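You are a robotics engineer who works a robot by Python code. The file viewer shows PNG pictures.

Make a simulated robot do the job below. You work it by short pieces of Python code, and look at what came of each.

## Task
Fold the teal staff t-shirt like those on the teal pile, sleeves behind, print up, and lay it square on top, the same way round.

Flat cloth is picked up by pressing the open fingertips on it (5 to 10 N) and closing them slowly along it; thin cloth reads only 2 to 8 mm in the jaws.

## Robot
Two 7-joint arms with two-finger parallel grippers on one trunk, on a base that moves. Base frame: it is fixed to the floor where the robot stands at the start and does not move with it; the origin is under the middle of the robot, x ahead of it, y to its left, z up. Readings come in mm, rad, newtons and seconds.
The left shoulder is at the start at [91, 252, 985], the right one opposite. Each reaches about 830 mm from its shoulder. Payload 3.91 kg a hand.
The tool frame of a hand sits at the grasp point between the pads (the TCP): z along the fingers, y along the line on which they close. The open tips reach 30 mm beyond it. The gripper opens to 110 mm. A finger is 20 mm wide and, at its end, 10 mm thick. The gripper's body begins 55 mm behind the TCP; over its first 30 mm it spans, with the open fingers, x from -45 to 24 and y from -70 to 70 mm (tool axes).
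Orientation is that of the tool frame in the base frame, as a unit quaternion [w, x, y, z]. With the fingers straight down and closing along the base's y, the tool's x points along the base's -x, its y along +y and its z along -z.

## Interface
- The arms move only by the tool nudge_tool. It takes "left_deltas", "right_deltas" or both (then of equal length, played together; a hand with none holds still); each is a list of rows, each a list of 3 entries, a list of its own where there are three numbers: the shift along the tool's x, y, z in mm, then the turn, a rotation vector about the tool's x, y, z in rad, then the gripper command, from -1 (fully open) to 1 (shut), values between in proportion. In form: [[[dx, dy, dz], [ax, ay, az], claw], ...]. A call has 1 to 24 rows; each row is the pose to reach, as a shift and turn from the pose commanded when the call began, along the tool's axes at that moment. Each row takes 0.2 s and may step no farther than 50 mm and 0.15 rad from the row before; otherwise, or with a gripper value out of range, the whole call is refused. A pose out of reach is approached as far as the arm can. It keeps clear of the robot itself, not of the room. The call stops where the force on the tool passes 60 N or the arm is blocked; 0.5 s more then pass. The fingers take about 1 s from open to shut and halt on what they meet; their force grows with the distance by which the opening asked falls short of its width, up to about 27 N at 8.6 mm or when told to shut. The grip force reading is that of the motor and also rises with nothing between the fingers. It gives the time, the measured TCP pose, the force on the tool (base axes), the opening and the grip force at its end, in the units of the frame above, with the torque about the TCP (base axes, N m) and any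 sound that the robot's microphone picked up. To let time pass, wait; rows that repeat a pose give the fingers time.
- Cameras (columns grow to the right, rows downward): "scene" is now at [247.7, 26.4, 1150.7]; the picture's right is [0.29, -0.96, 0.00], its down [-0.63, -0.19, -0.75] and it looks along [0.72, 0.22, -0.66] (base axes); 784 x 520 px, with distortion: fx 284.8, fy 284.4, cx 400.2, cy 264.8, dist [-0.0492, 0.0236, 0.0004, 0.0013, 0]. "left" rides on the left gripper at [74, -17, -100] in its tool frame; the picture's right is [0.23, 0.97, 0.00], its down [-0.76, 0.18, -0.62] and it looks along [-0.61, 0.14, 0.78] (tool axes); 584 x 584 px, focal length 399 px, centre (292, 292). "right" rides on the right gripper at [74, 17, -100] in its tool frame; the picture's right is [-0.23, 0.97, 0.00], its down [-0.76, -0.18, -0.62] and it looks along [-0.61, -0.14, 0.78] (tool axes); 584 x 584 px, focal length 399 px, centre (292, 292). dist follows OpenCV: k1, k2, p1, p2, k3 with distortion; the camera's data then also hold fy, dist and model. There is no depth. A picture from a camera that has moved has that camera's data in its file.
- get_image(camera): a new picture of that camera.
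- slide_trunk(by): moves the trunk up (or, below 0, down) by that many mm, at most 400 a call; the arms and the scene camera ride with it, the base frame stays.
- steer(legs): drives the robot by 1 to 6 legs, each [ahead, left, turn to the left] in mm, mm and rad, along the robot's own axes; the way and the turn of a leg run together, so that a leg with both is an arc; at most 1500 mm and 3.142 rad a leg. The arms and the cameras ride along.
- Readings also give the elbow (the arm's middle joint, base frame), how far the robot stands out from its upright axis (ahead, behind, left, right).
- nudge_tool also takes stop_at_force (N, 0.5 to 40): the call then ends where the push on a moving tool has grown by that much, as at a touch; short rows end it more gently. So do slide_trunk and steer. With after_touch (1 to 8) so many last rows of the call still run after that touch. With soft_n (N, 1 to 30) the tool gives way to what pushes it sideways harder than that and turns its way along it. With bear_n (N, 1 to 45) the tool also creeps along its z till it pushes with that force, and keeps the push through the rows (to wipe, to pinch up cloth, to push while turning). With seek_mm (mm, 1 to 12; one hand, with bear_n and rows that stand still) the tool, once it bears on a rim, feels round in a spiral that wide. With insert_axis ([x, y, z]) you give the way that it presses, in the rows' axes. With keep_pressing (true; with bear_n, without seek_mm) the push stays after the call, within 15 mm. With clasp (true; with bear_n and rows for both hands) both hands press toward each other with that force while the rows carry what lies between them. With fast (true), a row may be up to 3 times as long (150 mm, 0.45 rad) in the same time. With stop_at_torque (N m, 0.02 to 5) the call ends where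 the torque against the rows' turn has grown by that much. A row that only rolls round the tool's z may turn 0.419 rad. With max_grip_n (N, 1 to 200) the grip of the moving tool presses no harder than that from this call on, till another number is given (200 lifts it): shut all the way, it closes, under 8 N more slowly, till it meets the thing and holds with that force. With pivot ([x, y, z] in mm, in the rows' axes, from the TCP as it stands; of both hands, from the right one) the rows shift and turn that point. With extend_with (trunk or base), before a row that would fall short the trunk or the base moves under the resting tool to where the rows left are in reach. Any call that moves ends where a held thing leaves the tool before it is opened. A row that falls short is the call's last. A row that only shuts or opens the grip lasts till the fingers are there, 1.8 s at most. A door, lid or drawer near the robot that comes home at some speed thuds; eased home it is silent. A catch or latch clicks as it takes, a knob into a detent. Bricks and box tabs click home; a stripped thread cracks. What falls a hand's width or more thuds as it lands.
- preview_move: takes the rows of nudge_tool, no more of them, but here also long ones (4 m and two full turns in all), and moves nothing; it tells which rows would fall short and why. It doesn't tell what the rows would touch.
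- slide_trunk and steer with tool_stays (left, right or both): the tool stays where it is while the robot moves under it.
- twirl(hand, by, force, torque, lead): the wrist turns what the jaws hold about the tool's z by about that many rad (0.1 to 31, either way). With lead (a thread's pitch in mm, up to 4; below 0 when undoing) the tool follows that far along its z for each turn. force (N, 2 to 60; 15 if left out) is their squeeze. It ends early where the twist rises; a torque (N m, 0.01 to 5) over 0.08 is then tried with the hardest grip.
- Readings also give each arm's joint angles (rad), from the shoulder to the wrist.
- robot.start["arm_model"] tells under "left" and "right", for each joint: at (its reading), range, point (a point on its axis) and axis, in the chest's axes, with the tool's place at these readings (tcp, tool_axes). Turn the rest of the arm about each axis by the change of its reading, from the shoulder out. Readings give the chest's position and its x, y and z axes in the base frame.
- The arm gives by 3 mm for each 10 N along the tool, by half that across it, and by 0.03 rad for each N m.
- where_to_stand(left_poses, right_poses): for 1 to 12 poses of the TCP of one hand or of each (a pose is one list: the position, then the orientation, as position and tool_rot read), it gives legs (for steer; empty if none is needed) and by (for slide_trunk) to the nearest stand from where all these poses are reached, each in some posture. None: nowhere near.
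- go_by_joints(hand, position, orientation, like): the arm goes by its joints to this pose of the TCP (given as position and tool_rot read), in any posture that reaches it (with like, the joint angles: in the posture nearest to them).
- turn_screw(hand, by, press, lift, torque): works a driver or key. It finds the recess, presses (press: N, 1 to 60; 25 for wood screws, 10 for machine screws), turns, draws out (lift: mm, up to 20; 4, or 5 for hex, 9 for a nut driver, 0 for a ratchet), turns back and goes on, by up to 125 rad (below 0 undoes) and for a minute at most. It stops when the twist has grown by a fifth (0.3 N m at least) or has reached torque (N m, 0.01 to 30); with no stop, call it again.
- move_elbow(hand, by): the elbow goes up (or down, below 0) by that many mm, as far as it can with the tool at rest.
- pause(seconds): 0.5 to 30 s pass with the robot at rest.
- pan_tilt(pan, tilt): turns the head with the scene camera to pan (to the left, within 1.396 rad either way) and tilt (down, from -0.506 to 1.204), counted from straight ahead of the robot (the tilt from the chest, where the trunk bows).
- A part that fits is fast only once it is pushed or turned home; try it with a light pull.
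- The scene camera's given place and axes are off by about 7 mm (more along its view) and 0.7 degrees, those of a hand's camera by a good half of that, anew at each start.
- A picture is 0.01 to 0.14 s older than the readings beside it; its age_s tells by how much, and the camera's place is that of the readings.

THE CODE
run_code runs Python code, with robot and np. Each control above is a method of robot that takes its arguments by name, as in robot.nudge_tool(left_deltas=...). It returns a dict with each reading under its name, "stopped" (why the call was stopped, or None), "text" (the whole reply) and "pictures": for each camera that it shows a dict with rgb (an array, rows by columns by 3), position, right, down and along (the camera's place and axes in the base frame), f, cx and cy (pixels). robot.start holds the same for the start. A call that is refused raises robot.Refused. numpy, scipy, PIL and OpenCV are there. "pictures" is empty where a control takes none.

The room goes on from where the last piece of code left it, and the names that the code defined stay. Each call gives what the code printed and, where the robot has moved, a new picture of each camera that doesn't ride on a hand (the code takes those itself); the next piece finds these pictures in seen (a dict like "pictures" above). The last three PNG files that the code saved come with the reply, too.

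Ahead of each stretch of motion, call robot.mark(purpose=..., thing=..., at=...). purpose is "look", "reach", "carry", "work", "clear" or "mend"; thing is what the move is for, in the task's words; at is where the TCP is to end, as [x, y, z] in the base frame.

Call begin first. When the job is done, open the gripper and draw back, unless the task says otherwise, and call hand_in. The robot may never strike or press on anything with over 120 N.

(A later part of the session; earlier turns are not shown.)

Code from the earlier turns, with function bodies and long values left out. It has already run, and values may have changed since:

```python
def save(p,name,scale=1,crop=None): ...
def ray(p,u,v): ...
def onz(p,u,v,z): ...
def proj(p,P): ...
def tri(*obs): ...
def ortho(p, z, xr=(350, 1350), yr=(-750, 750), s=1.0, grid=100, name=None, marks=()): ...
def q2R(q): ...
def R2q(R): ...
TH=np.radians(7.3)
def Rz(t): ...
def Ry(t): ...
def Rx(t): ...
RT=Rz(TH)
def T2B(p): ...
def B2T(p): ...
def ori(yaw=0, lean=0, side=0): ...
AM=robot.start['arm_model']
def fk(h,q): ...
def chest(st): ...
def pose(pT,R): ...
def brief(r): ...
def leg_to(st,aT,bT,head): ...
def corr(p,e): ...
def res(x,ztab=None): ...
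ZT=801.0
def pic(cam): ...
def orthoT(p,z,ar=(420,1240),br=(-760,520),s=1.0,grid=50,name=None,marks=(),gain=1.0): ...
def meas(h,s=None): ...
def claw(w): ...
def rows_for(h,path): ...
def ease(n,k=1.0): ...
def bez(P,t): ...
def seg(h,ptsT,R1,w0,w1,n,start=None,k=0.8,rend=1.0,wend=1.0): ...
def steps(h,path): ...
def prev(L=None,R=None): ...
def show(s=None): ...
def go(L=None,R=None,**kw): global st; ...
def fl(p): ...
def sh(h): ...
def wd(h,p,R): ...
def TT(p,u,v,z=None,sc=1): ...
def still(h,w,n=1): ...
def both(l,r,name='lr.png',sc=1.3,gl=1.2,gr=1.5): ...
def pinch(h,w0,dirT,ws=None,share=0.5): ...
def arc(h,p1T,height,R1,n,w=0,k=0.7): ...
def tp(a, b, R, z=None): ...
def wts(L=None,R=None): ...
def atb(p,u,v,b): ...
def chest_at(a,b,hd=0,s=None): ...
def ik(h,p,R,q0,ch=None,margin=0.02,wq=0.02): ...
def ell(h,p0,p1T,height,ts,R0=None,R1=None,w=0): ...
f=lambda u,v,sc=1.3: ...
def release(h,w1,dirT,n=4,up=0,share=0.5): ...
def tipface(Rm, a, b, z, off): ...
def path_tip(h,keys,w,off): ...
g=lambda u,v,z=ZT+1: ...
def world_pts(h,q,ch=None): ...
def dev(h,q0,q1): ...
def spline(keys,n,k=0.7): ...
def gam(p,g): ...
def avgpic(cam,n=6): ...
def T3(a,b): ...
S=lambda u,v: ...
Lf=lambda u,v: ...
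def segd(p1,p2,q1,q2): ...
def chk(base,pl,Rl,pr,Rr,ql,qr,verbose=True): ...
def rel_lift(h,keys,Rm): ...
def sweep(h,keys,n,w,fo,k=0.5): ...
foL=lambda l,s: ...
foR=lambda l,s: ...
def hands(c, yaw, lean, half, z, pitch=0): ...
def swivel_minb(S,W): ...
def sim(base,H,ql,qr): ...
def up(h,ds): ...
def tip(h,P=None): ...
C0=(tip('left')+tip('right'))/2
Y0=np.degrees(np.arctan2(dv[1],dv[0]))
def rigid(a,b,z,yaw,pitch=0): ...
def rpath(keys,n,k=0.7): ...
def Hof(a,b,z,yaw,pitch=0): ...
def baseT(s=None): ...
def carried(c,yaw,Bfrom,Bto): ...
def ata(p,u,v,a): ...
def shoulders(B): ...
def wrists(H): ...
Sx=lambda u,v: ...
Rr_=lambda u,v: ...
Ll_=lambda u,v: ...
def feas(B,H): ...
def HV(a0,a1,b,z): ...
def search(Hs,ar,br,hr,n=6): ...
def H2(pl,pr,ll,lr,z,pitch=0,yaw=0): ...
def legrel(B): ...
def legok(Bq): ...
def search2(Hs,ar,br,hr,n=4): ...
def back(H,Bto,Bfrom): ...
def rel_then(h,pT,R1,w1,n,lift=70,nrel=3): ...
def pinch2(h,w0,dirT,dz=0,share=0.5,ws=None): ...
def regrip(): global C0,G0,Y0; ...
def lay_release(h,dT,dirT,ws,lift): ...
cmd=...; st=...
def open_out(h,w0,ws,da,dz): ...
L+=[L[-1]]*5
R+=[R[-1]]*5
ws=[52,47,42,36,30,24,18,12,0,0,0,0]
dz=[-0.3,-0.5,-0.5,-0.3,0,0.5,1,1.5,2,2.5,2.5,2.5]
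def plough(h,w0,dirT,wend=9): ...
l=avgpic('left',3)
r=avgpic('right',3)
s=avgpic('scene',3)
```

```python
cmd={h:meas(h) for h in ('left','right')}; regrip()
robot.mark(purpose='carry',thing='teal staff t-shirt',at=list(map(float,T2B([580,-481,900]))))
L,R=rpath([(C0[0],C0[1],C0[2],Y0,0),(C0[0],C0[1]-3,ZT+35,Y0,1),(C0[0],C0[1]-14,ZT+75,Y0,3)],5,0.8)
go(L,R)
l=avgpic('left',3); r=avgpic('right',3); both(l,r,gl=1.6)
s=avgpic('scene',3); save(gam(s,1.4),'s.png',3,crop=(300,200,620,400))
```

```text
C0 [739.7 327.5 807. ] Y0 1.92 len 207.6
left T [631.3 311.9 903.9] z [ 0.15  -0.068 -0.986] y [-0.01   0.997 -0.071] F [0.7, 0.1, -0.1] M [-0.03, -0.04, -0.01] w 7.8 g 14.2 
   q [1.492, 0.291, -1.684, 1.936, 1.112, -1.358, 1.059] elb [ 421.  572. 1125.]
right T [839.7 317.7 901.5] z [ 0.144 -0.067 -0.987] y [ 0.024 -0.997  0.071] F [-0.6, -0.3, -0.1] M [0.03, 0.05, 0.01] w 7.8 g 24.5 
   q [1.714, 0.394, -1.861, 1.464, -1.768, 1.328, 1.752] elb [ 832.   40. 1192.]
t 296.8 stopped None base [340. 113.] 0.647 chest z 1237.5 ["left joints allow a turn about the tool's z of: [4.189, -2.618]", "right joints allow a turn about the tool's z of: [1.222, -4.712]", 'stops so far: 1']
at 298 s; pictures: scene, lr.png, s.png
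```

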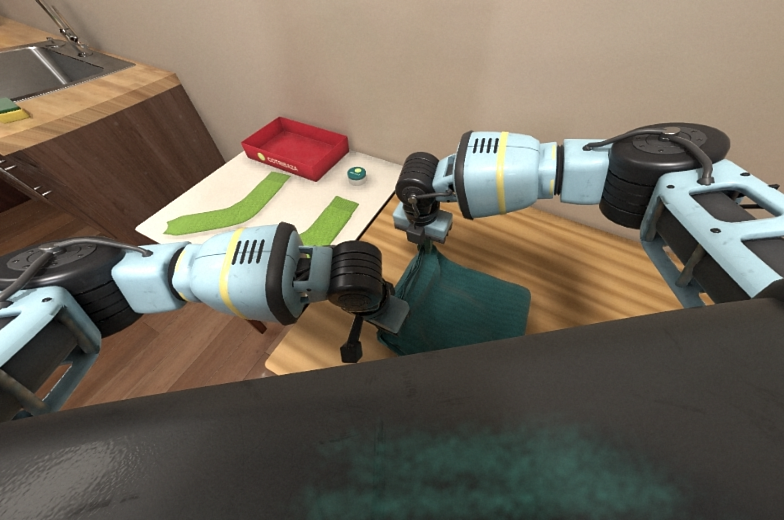

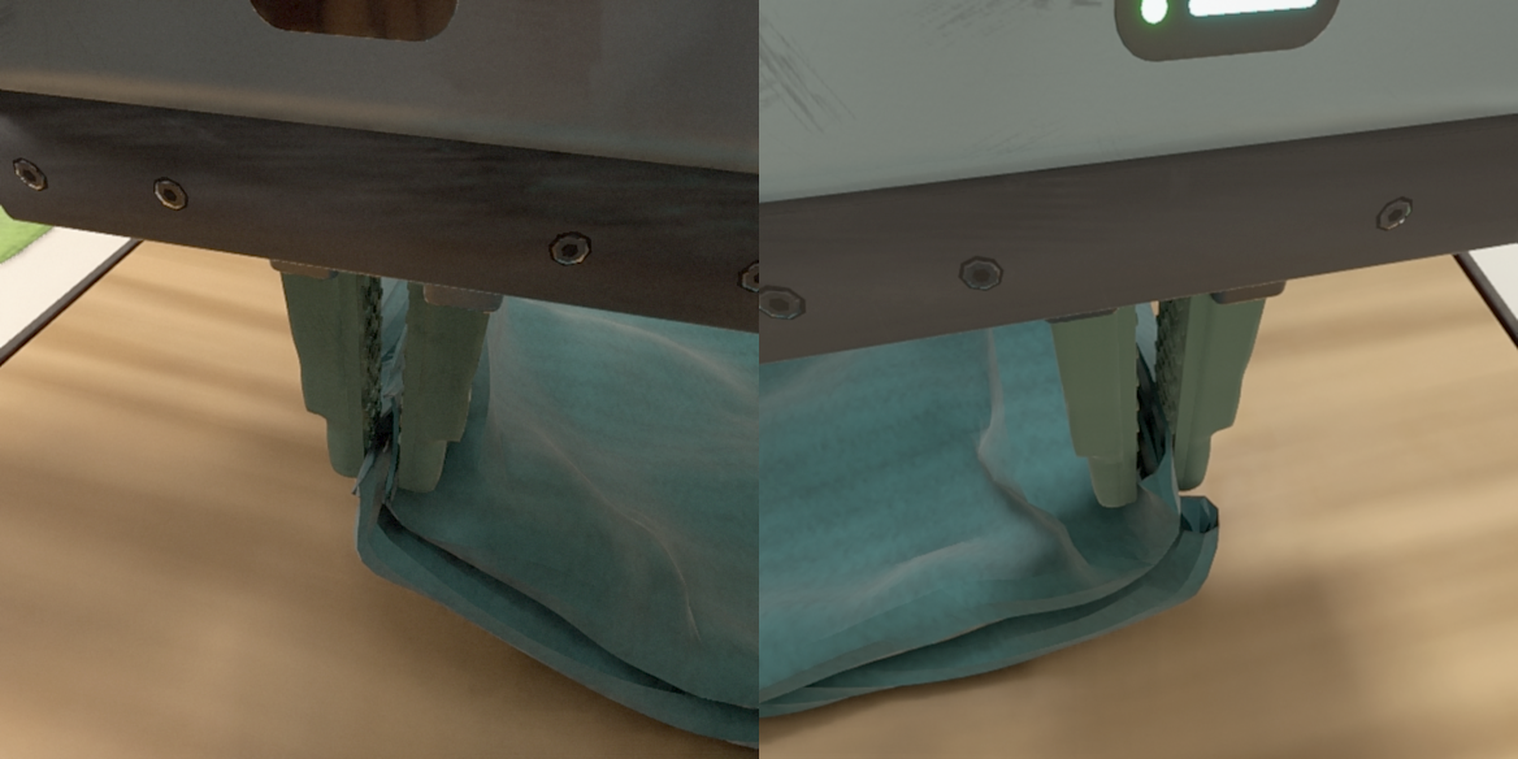

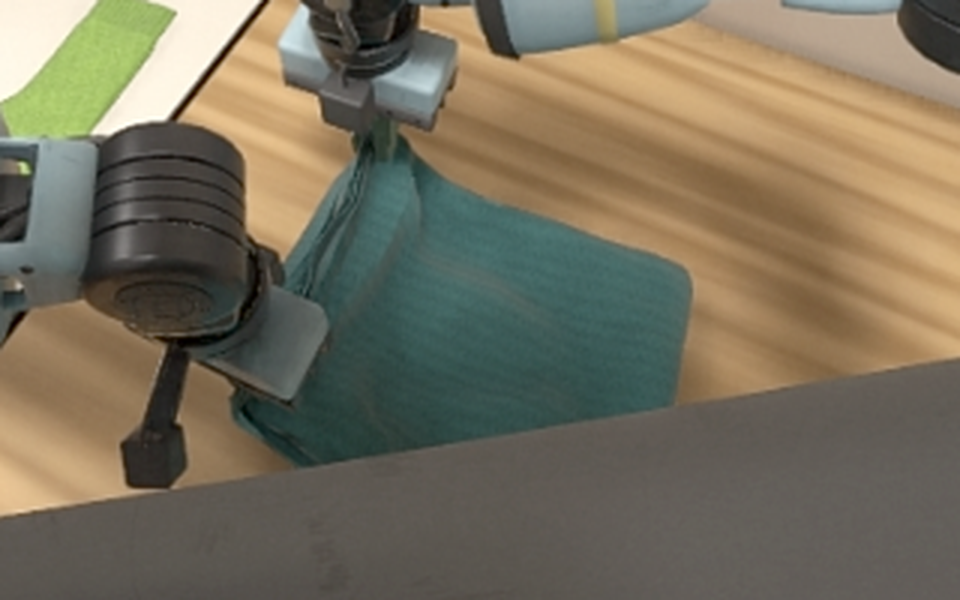

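```python
P0=7  # rigid pitch that makes the tools vertical
keys=[(880,1175,P0+15),(870,1120,P0+17),(800,1075,P0+22),(720,1010,P0+28),(650,940,P0+34),(585,880,P0+40)]
Hs=[Hof(a,-481,z,-90,p) for a,z,p in keys]
Hs.append(Hof(530,-481,950,-90,P0+40))
res=search(Hs,range(60,320,20),range(-400,-60,20),range(-40,5,5),400)
ql=np.array(st['left_joint angles']); qr=np.array(st['right_joint angles'])
out=[]
for sc,a,b,hd in res:
    Sh=shoulders((a,b,hd)); mb=min(swivel_minb(Sh[1],wrists(H)[1]) for H in Hs)
    if mb>-625: out.append((float(sc),a,b,hd,round(float(mb))))
print(out[:12])
```

```text
[]
at 298 s; pictures: none, as the robot has not moved
```

```python
print(res[:5])
out=[]
for a in range(40,340,20):
  for b in range(-400,60,20):
    for hd in range(-50,15,5):
        Bq=(a,b,hd); sc=min(feas(Bq,H) for H in Hs)
        if sc>-3:
            Sh=shoulders(Bq); mb=min(swivel_minb(Sh[1],wrists(H)[1]) for H in Hs)
            out.append((round(float(mb)),round(float(sc),1),a,b,hd))
out.sort(reverse=True); print(out[:15])
```

```text
[(np.float64(-3.9), 300, -140, -25), (np.float64(-5.0), 280, -140, -20), (np.float64(-6.1), 300, -120, -25), (np.float64(-6.3), 280, -180, -25), (np.float64(-6.7), 260, -160, -20)]
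[]
at 298 s; pictures: none, as the robot has not moved
```

```python
keys=[(880,1175,P0+20),(872,1120,P0+22),(805,1075,P0+25),(735,1015,P0+28),(655,940,P0+32),(585,880,P0+35),(535,955,P0+35)]
Hs=[Hof(a,-481,z,-90,p) for a,z,p in keys]
def srch(Hs,mbmin=-615):
    out=[]
    for a in range(40,420,20):
      for b in range(-300,80,20):
        for hd in range(-50,10,5):
            if a>445-1.9*abs(hd): continue
            Bq=(a,b,hd); sc=min(feas(Bq,H) for H in Hs)
            if sc>0:
                Sh=shoulders(Bq); mb=min(swivel_minb(Sh[1],wrists(H)[1]) for H in Hs)
                if mb>mbmin: out.append((round(float(sc),1),a,b,hd,round(float(mb))))
    out.sort(reverse=True); return out
print(srch(Hs[:4])[:10]); print(srch(Hs[:3])[:6]); print(srch(Hs[3:])[:10]); print(srch(Hs[2:])[:6])
```

```text
[(3.5, 380, -40, -30, -607), (0.2, 380, -20, -30, -587)]
[(6.4, 380, -60, -30, -604), (4.2, 380, -40, -30, -585), (4.2, 360, -60, -25, -612), (4.0, 360, -80, -30, -614), (2.8, 340, -60, -25, -603), (2.0, 360, -60, -30, -596)]
[(11.1, 300, -80, -50, -602), (9.0, 300, -60, -50, -582), (8.1, 320, -80, -50, -601), (7.8, 280, -60, -45, -597), (7.2, 280, -80, -50, -602), (7.0, 240, -60, -40, -609), (6.5, 320, -60, -50, -581), (6.4, 300, -40, -50, -562), (5.9, 260, -60, -45, -596), (5.8, 260, -60, -40, -609)]
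[(3.5, 320, -80, -45, -615), (2.5, 340, -80, -50, -600), (1.2, 320, -60, -45, -594), (0.6, 300, -60, -40, -607), (0.2, 340, -60, -50, -580)]
at 298 s; pictures: none, as the robot has not moved
```

```python
B=baseT(); S1=(375,-55,-30); S2=(262,-62,-42)
ql=np.array(st['left_joint angles']); qr=np.array(st['right_joint angles'])
a,b=ql,qr
for k in [(755,280,ZT+200,-3,8),(800,240,ZT+300,-10,15),(850,220,1185,-18,22)]:
    a,b=sim(B,Hof(*k),a,b)
c,y=carried((850,220),-18,B,S1); print('carried',c.round(),y)
a,b=sim(S1,Hof(c[0],c[1],1185,y,22),a,b)
for (aa,z,p) in keys[:4]: a,b=sim(S1,Hof(aa,-481,z,-90,p),a,b)
a,b=sim((320,-58,-36),Hof(735,-481,1015,-90,P0+28),a,b)
for (aa,z,p) in keys[3:]: a,b=sim(S2,Hof(aa,-481,z,-90,p),a,b)
print(AM['left']['range'],AM['right']['range'])
```

```text
(np.float64(340.1531580549497), np.float64(113.2969066887724), np.float64(37.046933343125716)) L [ 1.7  0.2 -1.5  2.   1.4 -1.6  1.1] 0 406 | R [ 1.9  0.6 -1.8  1.7 -1.7  1.5  1.8] 0 461 elb [ 850.  -33. 1258.] minb -35 gap 206 head 218
(np.float64(340.1531580549497), np.float64(113.2969066887724), np.float64(37.046933343125716)) L [ 1.9 -0.  -1.4  1.7  1.5 -1.7  0.9] 0 463 | R [ 2.1  0.8 -1.7  1.8 -1.6  1.5  1.8] 0 446 elb [ 846. -109. 1291.] minb -110 gap 206 head 228
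(np.float64(340.1531580549497), np.float64(113.2969066887724), np.float64(37.046933343125716)) L [ 2.1 -0.2 -1.4  1.4  1.5 -1.8  0.6] 0 529 | R [ 2.2  0.9 -1.6  1.7 -1.5  1.6  1.8] 0 467 elb [ 835. -145. 1312.] minb -151 gap 206 head 234
carried [ 672. -483.] -85.04693334312572
(375, -55, -30) L [ 2.1 -0.2 -1.4  1.4  1.5 -1.8  0.6] 0 529 | R [ 2.2  0.9 -1.6  1.7 -1.5  1.6  1.8] 0 467 elb [ 330. -611. 1312.] minb -616 gap 206 head 234
(375, -55, -30) L [ 2.  -0.  -1.5  1.1  1.4 -1.6 -0. ] 0 582 | R [ 2.1  0.3 -1.6  0.8 -1.6  1.4  1.6] 0 609 elb [ 506. -519. 1314.] minb -521 gap 205 head 324
(375, -55, -30) L [ 2.   0.  -1.5  1.2  1.3 -1.6  0.1] 0 563 | R [ 2.   0.4 -1.6  1.  -1.6  1.3  1.7] 0 584 elb [ 484. -547. 1287.] minb -548 gap 206 head 329
(375, -55, -30) L [ 1.9 -0.  -1.6  1.4  1.2 -1.6  0.3] 0 525 | R [ 1.9  0.7 -1.7  1.5 -1.7  1.2  1.9] 0 511 elb [ 408. -596. 1266.] minb -597 gap 206 head 299
(375, -55, -30) L [ 1.8 -0.1 -1.7  1.5  1.1 -1.6  0.6] 0 502 | R [ 1.9  1.  -1.7  1.8 -1.9  1.1  2. ] 0 443 elb [ 333. -620. 1237.] minb -620 gap 206 head 256
(320, -58, -36) L [ 1.8  0.1 -1.7  1.6  1.1 -1.6  0.5] 0 491 | R [ 1.8  0.6 -1.7  1.5 -1.8  1.1  1.9] 0 514 elb [ 328. -590. 1234.] minb -590 gap 206 head 299
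(262, -62, -42) L [ 1.9  0.3 -1.7  1.6  1.1 -1.5  0.5] 0 482 | R [ 1.8  0.3 -1.6  1.  -1.7  1.   1.7] 0 589 elb [ 325. -533. 1225.] minb -533 gap 206 head 347
(262, -62, -42) L [ 1.7  0.2 -1.8  1.7  0.9 -1.6  0.7] 0 468 | R [ 1.7  0.5 -1.7  1.4 -2.   0.9  2. ] 0 519 elb [ 238. -580. 1185.] minb -580 gap 206 head 299
(262, -62, -42) L [ 1.6 -0.  -1.9  1.6  0.8 -1.7  0.9] 0 479 | R [ 1.5  0.7 -1.7  1.7 -2.2  0.8  2.1] 0 477 elb [ 169. -592. 1153.] minb -597 gap 206 head 277
(262, -62, -42) L [ 1.7 -0.1 -1.8  1.7  1.  -1.8  0.9] 0 459 | R [ 1.6  0.9 -1.6  1.9 -2.1  0.9  2.1] 0 418 elb [ 111. -604. 1191.] minb -606 gap 206 head 227
[[-1.15192, 2.96706], [-0.40143, 2.56563], [-2.56563, 2.56563], [0.03491, 2.51327], [-2.86234, 2.86234], [-2.00713, 2.00713], [-3.00197, 3.00197]] [[-1.15192, 2.96706], [-0.40143, 2.56563], [-2.56563, 2.56563], [0.03491, 2.51327], [-2.86234, 2.86234], [-2.00713, 2.00713], [-3.00197, 3.00197]]
at 298 s; pictures: none, as the robot has not moved
```

```python
L,R=rpath([(C0[0],C0[1]-14,ZT+75,Y0,3),(750,275,ZT+190,0,9),(790,245,ZT+300,-7,16),(870,250,1187,-19,23)],14,0.7)
r=prev(L,R)
if 'every row' in r['text']:
    go(L,R)
    l=avgpic('left',2); r=avgpic('right',2); both(l,r,gl=1.6)
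    s=avgpic('scene',2); save(gam(s,1.4),'s.png',1.6)
```

```text
L (np.float64(36.8), 0.058)
R (np.float64(39.0), 0.058)
every row is in reach
left T [ 764.4  276.5 1213.9] z [ 0.229  0.205 -0.952] y [0.33  0.903 0.274] F [1.1, 1.0, -0.9] M [-0.16, 0.07, 0.01] w 7.8 g 13.7 
   q [2.107, -0.155, -1.398, 1.337, 1.51, -1.763, 0.463] elb [ 510.  454. 1331.]
right T [ 959.9  207.4 1214.4] z [ 0.23   0.215 -0.949] y [-0.327 -0.901 -0.283] F [-0.5, -0.3, -1.2] M [0.04, -0.02, 0.07] w 7.8 g 23.4 
   q [2.173, 0.864, -1.599, 1.595, -1.52, 1.55, 1.752] elb [ 838. -122. 1316.]
t 301.2 stopped None base [340. 113.] 0.647 chest z 1237.7 ["left joints allow a turn about the tool's z of: [3.316, -2.618]", "right joints allow a turn about the tool's z of: [1.222, -4.712]", 'stops so far: 1']
at 303 s; pictures: scene, lr.png, s.png
```

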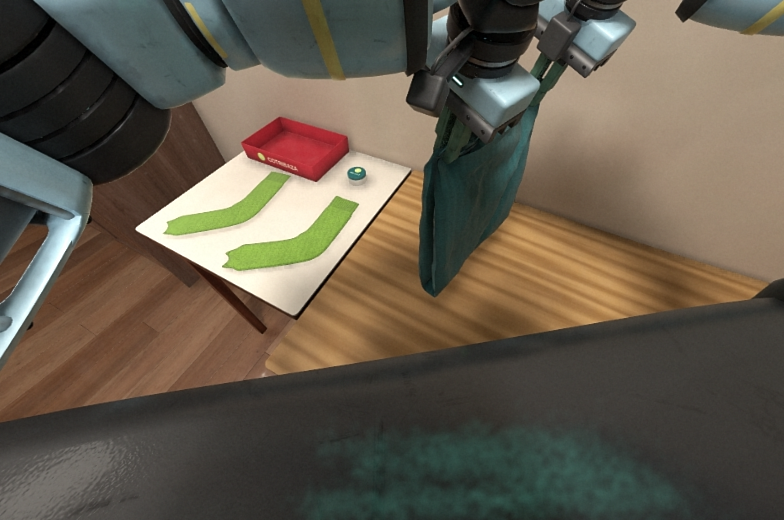

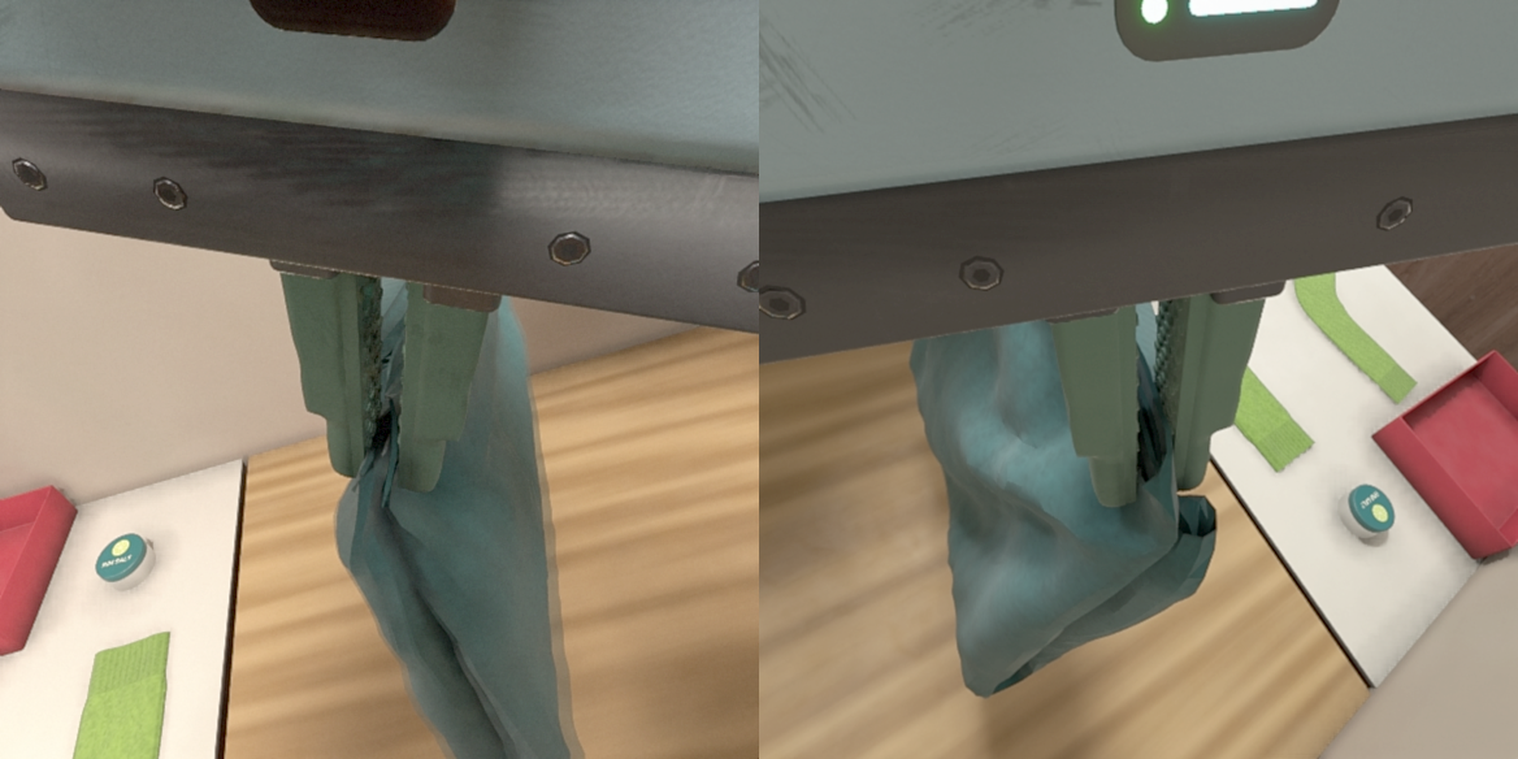

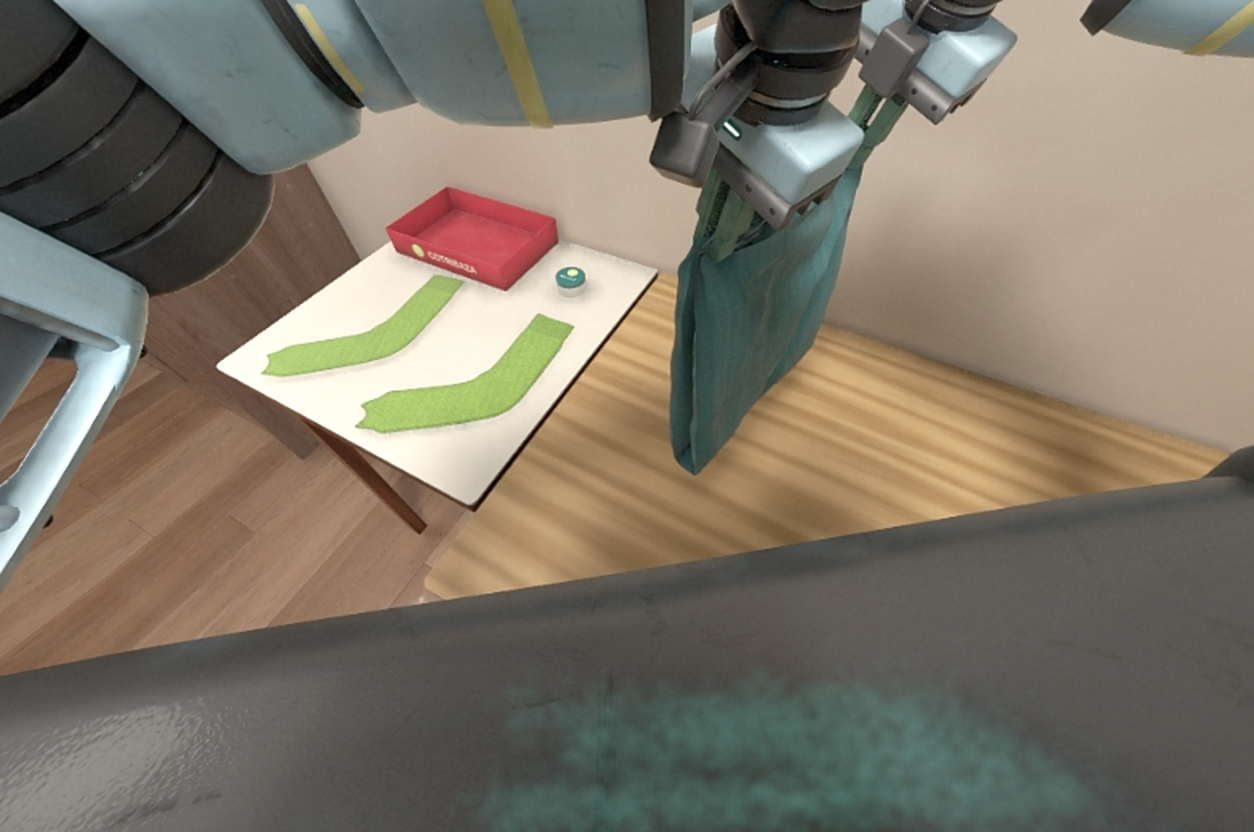

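```python
B0=baseT()
st=robot.steer(legs=[leg_to(st,374,-52,TH+np.radians(-30))])
cmd={h:meas(h) for h in ('left','right')}; show()
print(tip('left').round(),tip('right').round())
s=avgpic('scene',3); save(gam(s,1.4),'s.png',1.6)
l=avgpic('left',2); r=avgpic('right',2); both(l,r,gl=1.6)
orthoT(s,850,ar=(420,1000),br=(-760,-180),s=1.6,grid=50,gain=1.5,name='o.png')
```

```text
left T [ 689.9 -371.6 1213.7] z [ 0.276 -0.132 -0.952] y [0.961 0.044 0.272] F [1.2, -0.9, -0.8] M [0.05, 0.14, 0.05] w 7.2 g 12.8 
   q [2.107, -0.155, -1.398, 1.335, 1.508, -1.761, 0.463] elb [ 755.  -67. 1331.]
right T [ 701.4 -578.9 1214.9] z [ 0.287 -0.129 -0.949] y [-0.958 -0.046 -0.283] F [-0.3, -0.1, -1.3] M [0.05, -0.06, 0.1] w 7.5 g 23.5 
   q [2.173, 0.864, -1.599, 1.593, -1.52, 1.552, 1.751] elb [ 352. -594. 1316.]
t 306.7 stopped None base [379. -48.] -0.532 chest z 1237.6 ['stops so far: 1']
[ 698. -376. 1185.] [ 710. -583. 1186.]
at 308 s; pictures: scene, s.png, lr.png, o.png
```

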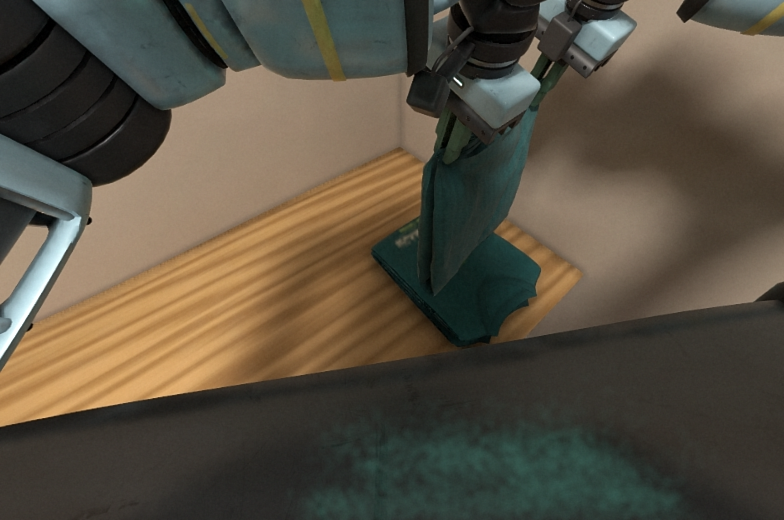

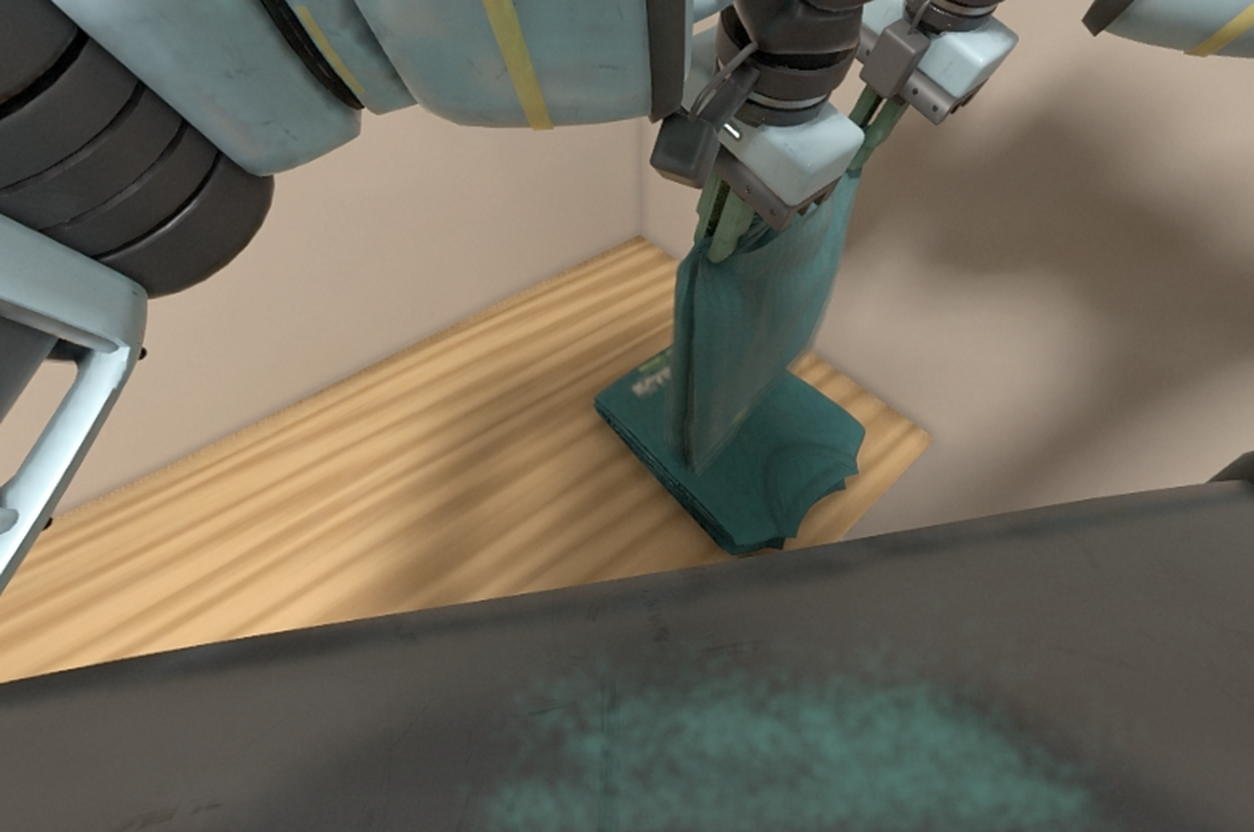

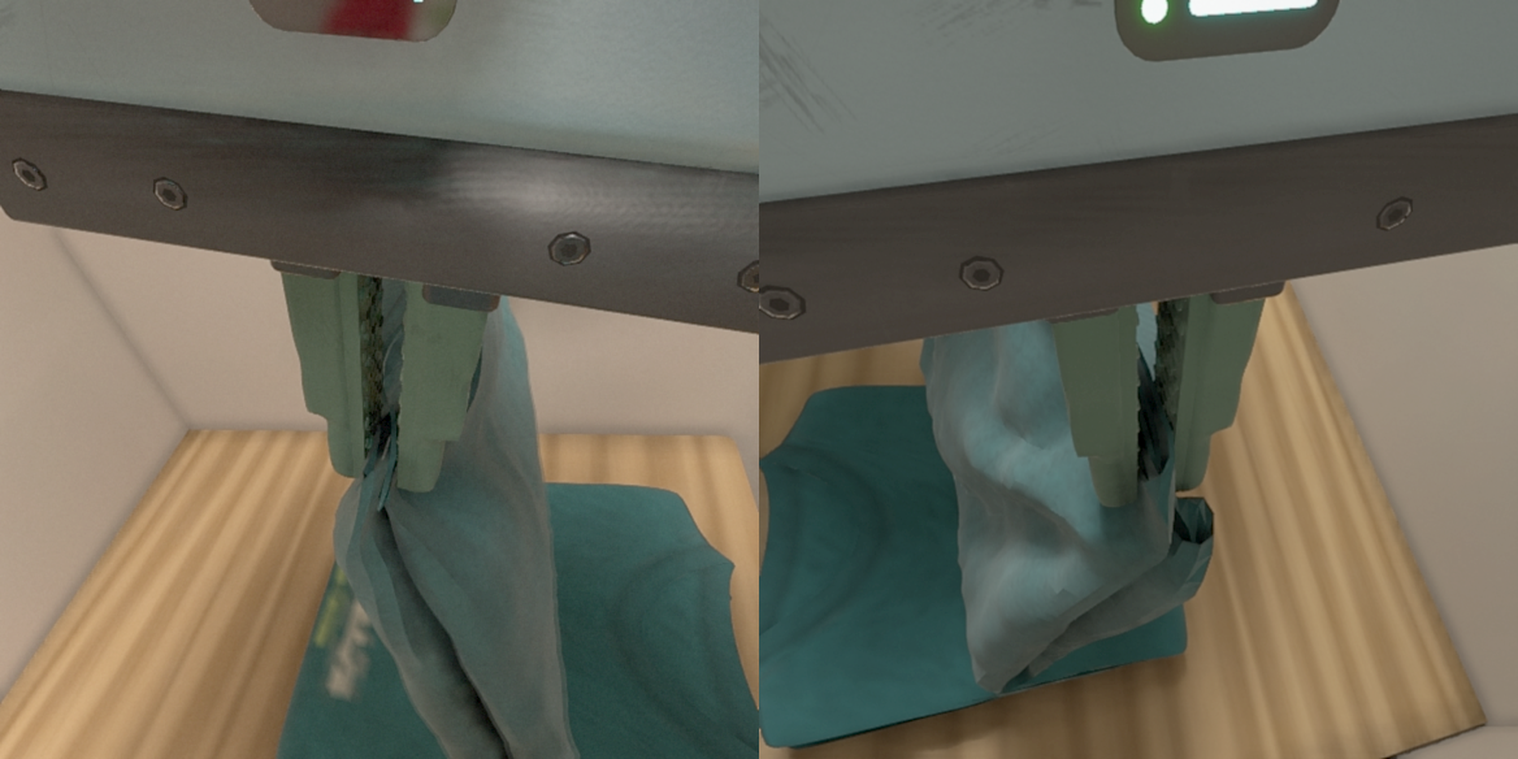

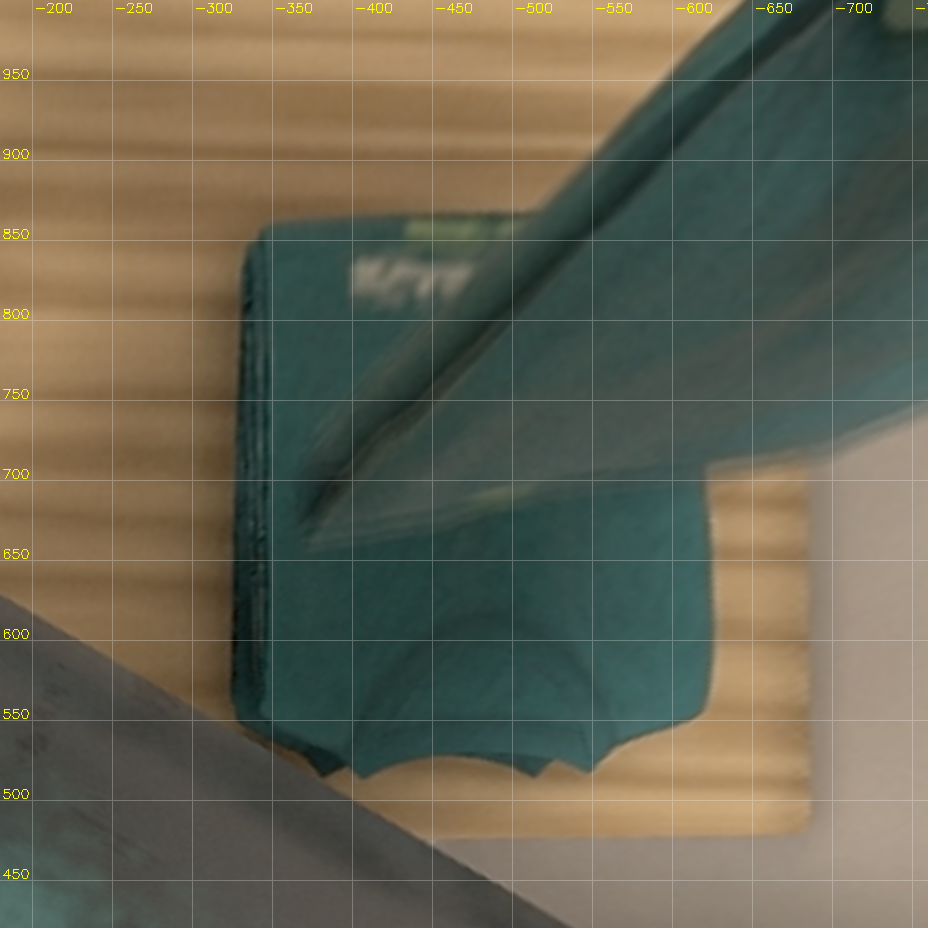

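```python
c=(tip('left')+tip('right'))/2; d=tip('right')-tip('left'); yw=np.degrees(np.arctan2(d[1],d[0]))
robot.mark(purpose='carry',thing='teal staff t-shirt onto the teal pile',at=list(map(float,T2B([565,-482,905]))))
L1,R1=rpath([(c[0],c[1],c[2],yw,23),(810,-481,1183,-89,28),(898,-482,1168,-90,33)],10,1.0)
L2,R2=rpath([(898,-482,1168,-90,33),(888,-482,1128,-90,33),(850,-482,1088,-90,33),(795,-482,1042,-90,34),(745,-482,998,-90,35)],12,0.7)
r=prev(L1+L2,R1+R2)
if 'every row' in r['text']:
    go(L1+L2,R1+R2)
    s=avgpic('scene',3); save(gam(s,1.4),'s.png',1.6)
    l=avgpic('left',2); r=avgpic('right',2); both(l,r,gl=1.6)
    orthoT(s,865,ar=(420,1000),br=(-760,-180),s=1.6,grid=50,gain=1.5,name='o.png')
```

```text
L (np.float64(32.8), 0.029)
R (np.float64(32.8), 0.029)
every row is in reach
left T [ 731.5 -373.9 1024.5] z [ 0.458 -0.148 -0.877] y [ 0.886 -0.012  0.464] F [1.6, -1.0, -1.2] M [0.06, 0.14, 0.05] w 7.2 g 12.9 
   q [1.831, -0.127, -1.716, 1.456, 1.117, -1.55, 0.527] elb [ 774.  -69. 1234.]
right T [ 730.5 -580.7 1024.7] z [ 0.462 -0.14  -0.876] y [-0.884  0.011 -0.468] F [-0.6, -0.2, -1.1] M [0.02, -0.09, 0.1] w 7.5 g 22.8 
   q [1.822, 0.932, -1.705, 1.73, -1.894, 1.03, 1.99] elb [ 341. -606. 1231.]
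t 313.6 stopped None base [379. -48.] -0.532 chest z 1237.7 ["left joints allow a turn about the tool's z of: [3.491, -2.967]", "right joints allow a turn about the tool's z of: [1.047, -5.061]", 'stops so far: 1']
at 314 s; pictures: scene, s.png, lr.png, o.png
```

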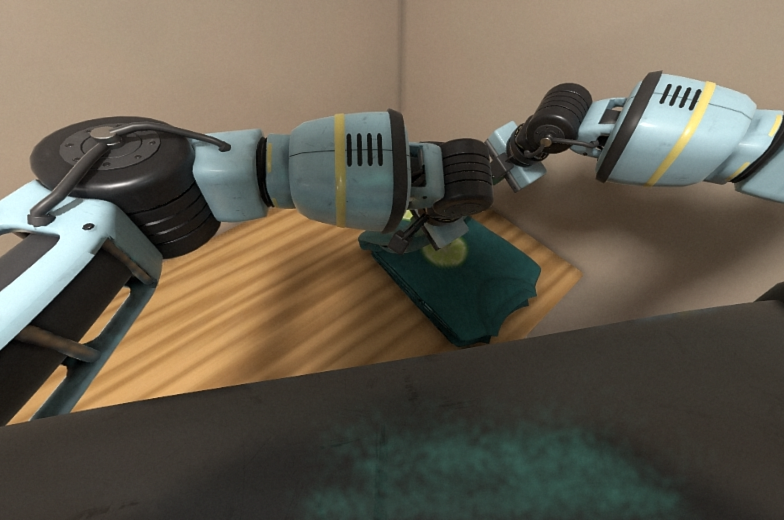

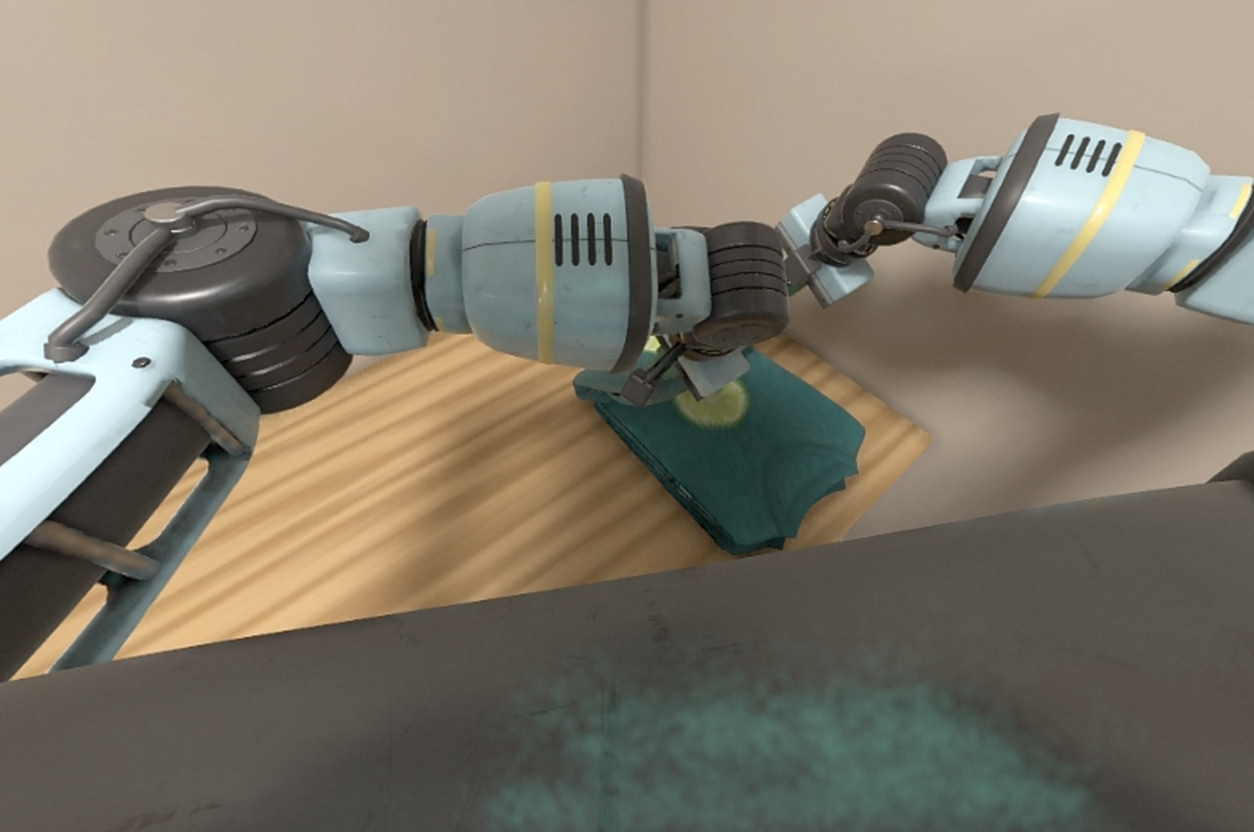

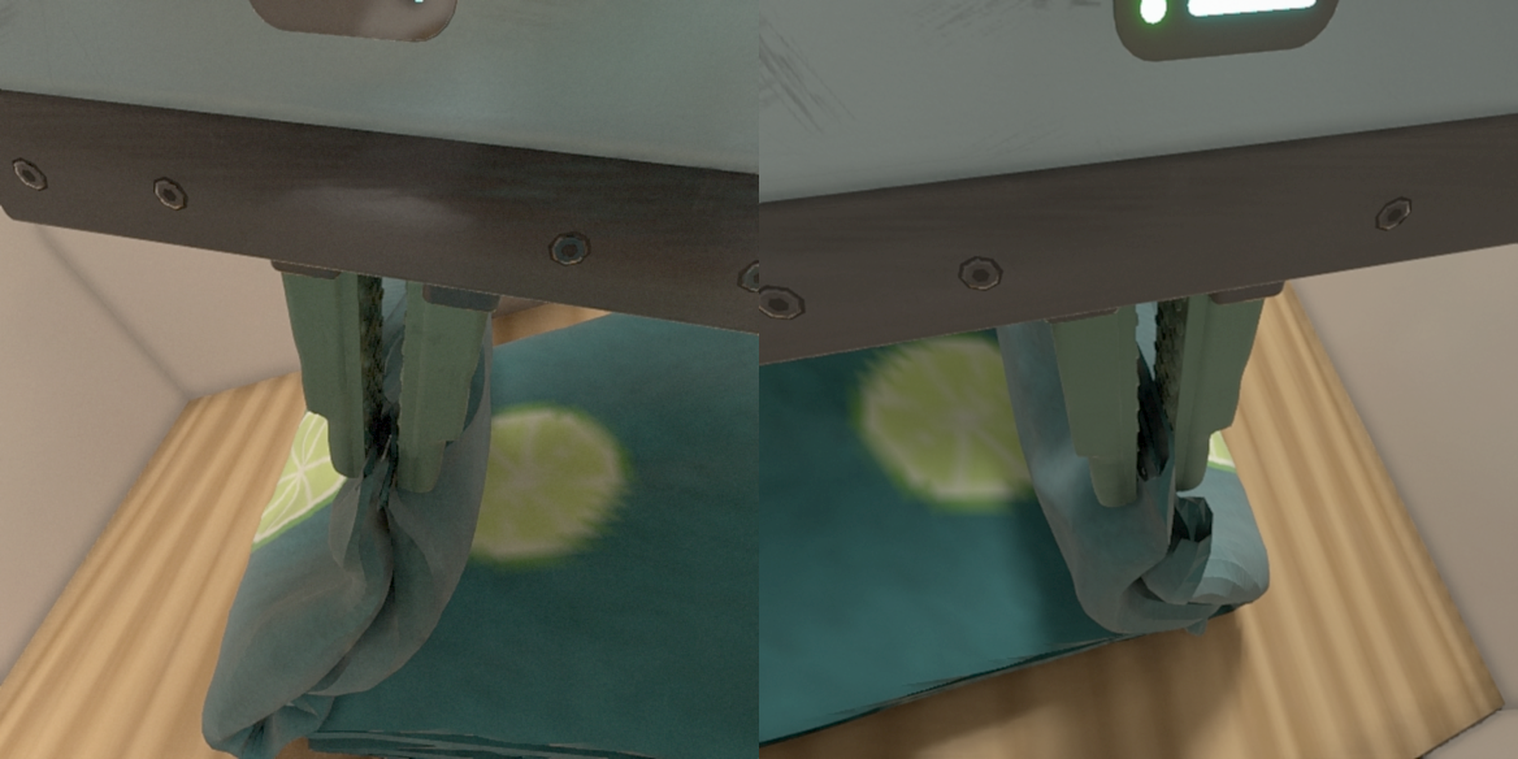

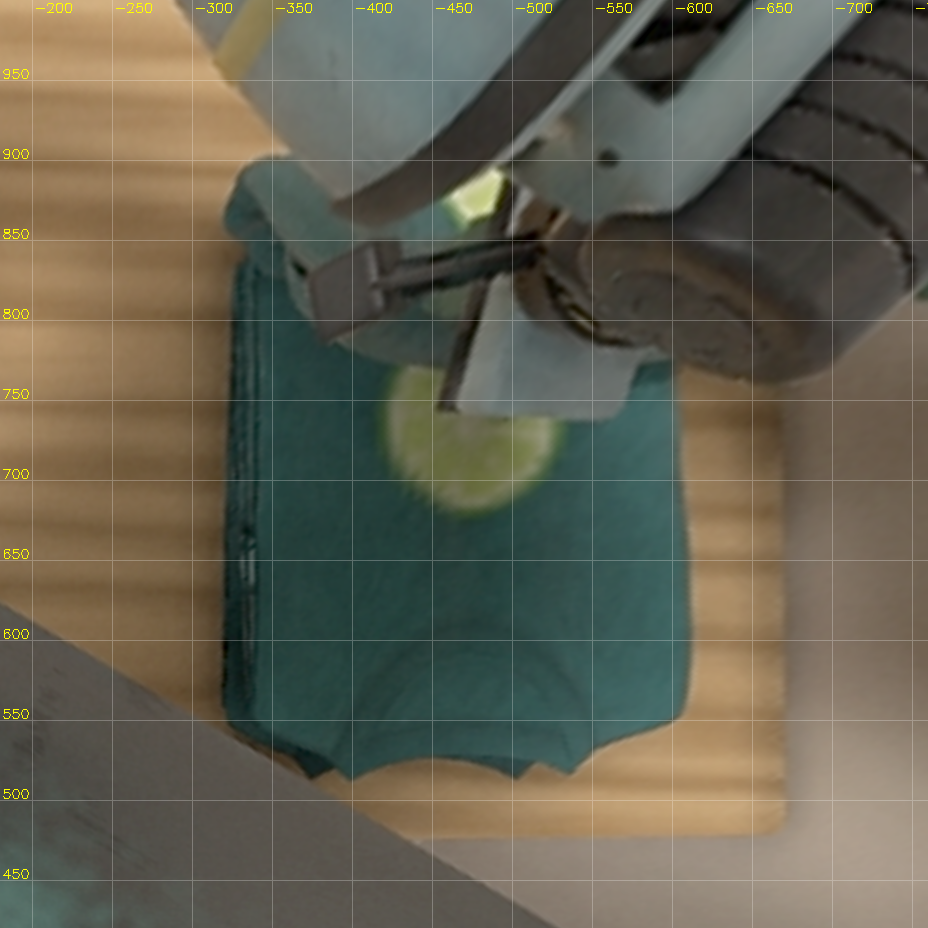

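```python
st=robot.steer(legs=[leg_to(st,262,-58,TH+np.radians(-42))],tool_stays='both')
cmd={h:meas(h) for h in ('left','right')}; show()
c=(tip('left')+tip('right'))/2; d=tip('right')-tip('left'); yw=np.degrees(np.arctan2(d[1],d[0])); print(c.round(1),round(yw,1))
L,R=rpath([(c[0],c[1],c[2],yw,35),(690,-482,965,-90,37),(640,-482,928,-90,39),(600,-482,895,-90,42)],10,0.7)
r=prev(L,R)
if not st['stopped'] and 'every row' in r['text']:
    go(L,R)
    s=avgpic('scene',3); save(gam(s,1.4),'s.png',1.6)
    l=avgpic('left',2); r=avgpic('right',2); both(l,r,gl=1.6)
    orthoT(s,870,ar=(420,1000),br=(-760,-180),s=1.6,grid=50,gain=1.5,name='o.png')
```

```text
left T [ 730.1 -375.  1024. ] z [ 0.461 -0.151 -0.875] y [ 0.883 -0.017  0.468] F [1.4, -1.5, -1.5] M [0.11, 0.09, 0.09] w 7.2 g 12.3 
   q [1.838, 0.291, -1.73, 1.552, 1.091, -1.487, 0.424] elb [ 738.  -56. 1236.]
right T [ 729.2 -582.3 1025.1] z [ 0.461 -0.147 -0.875] y [-0.884  0.015 -0.468] F [-0.6, 0.2, -1.0] M [-0.02, -0.08, 0.07] w 7.5 g 23.5 
   q [1.765, 0.195, -1.618, 0.883, -1.726, 1.009, 1.628] elb [ 336. -511. 1214.]
t 317.1 stopped None base [255. -55.] -0.732 chest z 1237.5 ['stops so far: 1']
[ 743.5 -483.1  998.3] -90.2
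L (np.float64(26.9), 0.017)
R (np.float64(26.9), 0.017)
every row is in reach
left T [ 583.5 -373.5  918.9] z [ 0.564 -0.151 -0.812] y [ 0.82  -0.016  0.573] F [1.9, -2.2, -1.5] M [0.16, 0.04, 0.14] w 7.2 g 13.1 
   q [1.655, -0.003, -1.892, 1.62, 0.874, -1.627, 0.841] elb [ 672. -127. 1171.]
right T [ 582.9 -581.2  919.2] z [ 0.569 -0.146 -0.809] y [-0.817  0.012 -0.576] F [-0.6, 0.4, -1.0] M [-0.04, -0.13, 0.04] w 7.5 g 23.6 
   q [1.578, 0.702, -1.712, 1.592, -2.154, 0.744, 2.046] elb [ 181. -583. 1165.]
t 319.6 stopped None base [255. -55.] -0.732 chest z 1237.9 ["left joints allow a turn about the tool's z of: [4.014, -3.142]", "right joints allow a turn about the tool's z of: [1.92, -5.76]", 'stops so far: 1']
at 321 s; pictures: scene, s.png, lr.png, o.png
```

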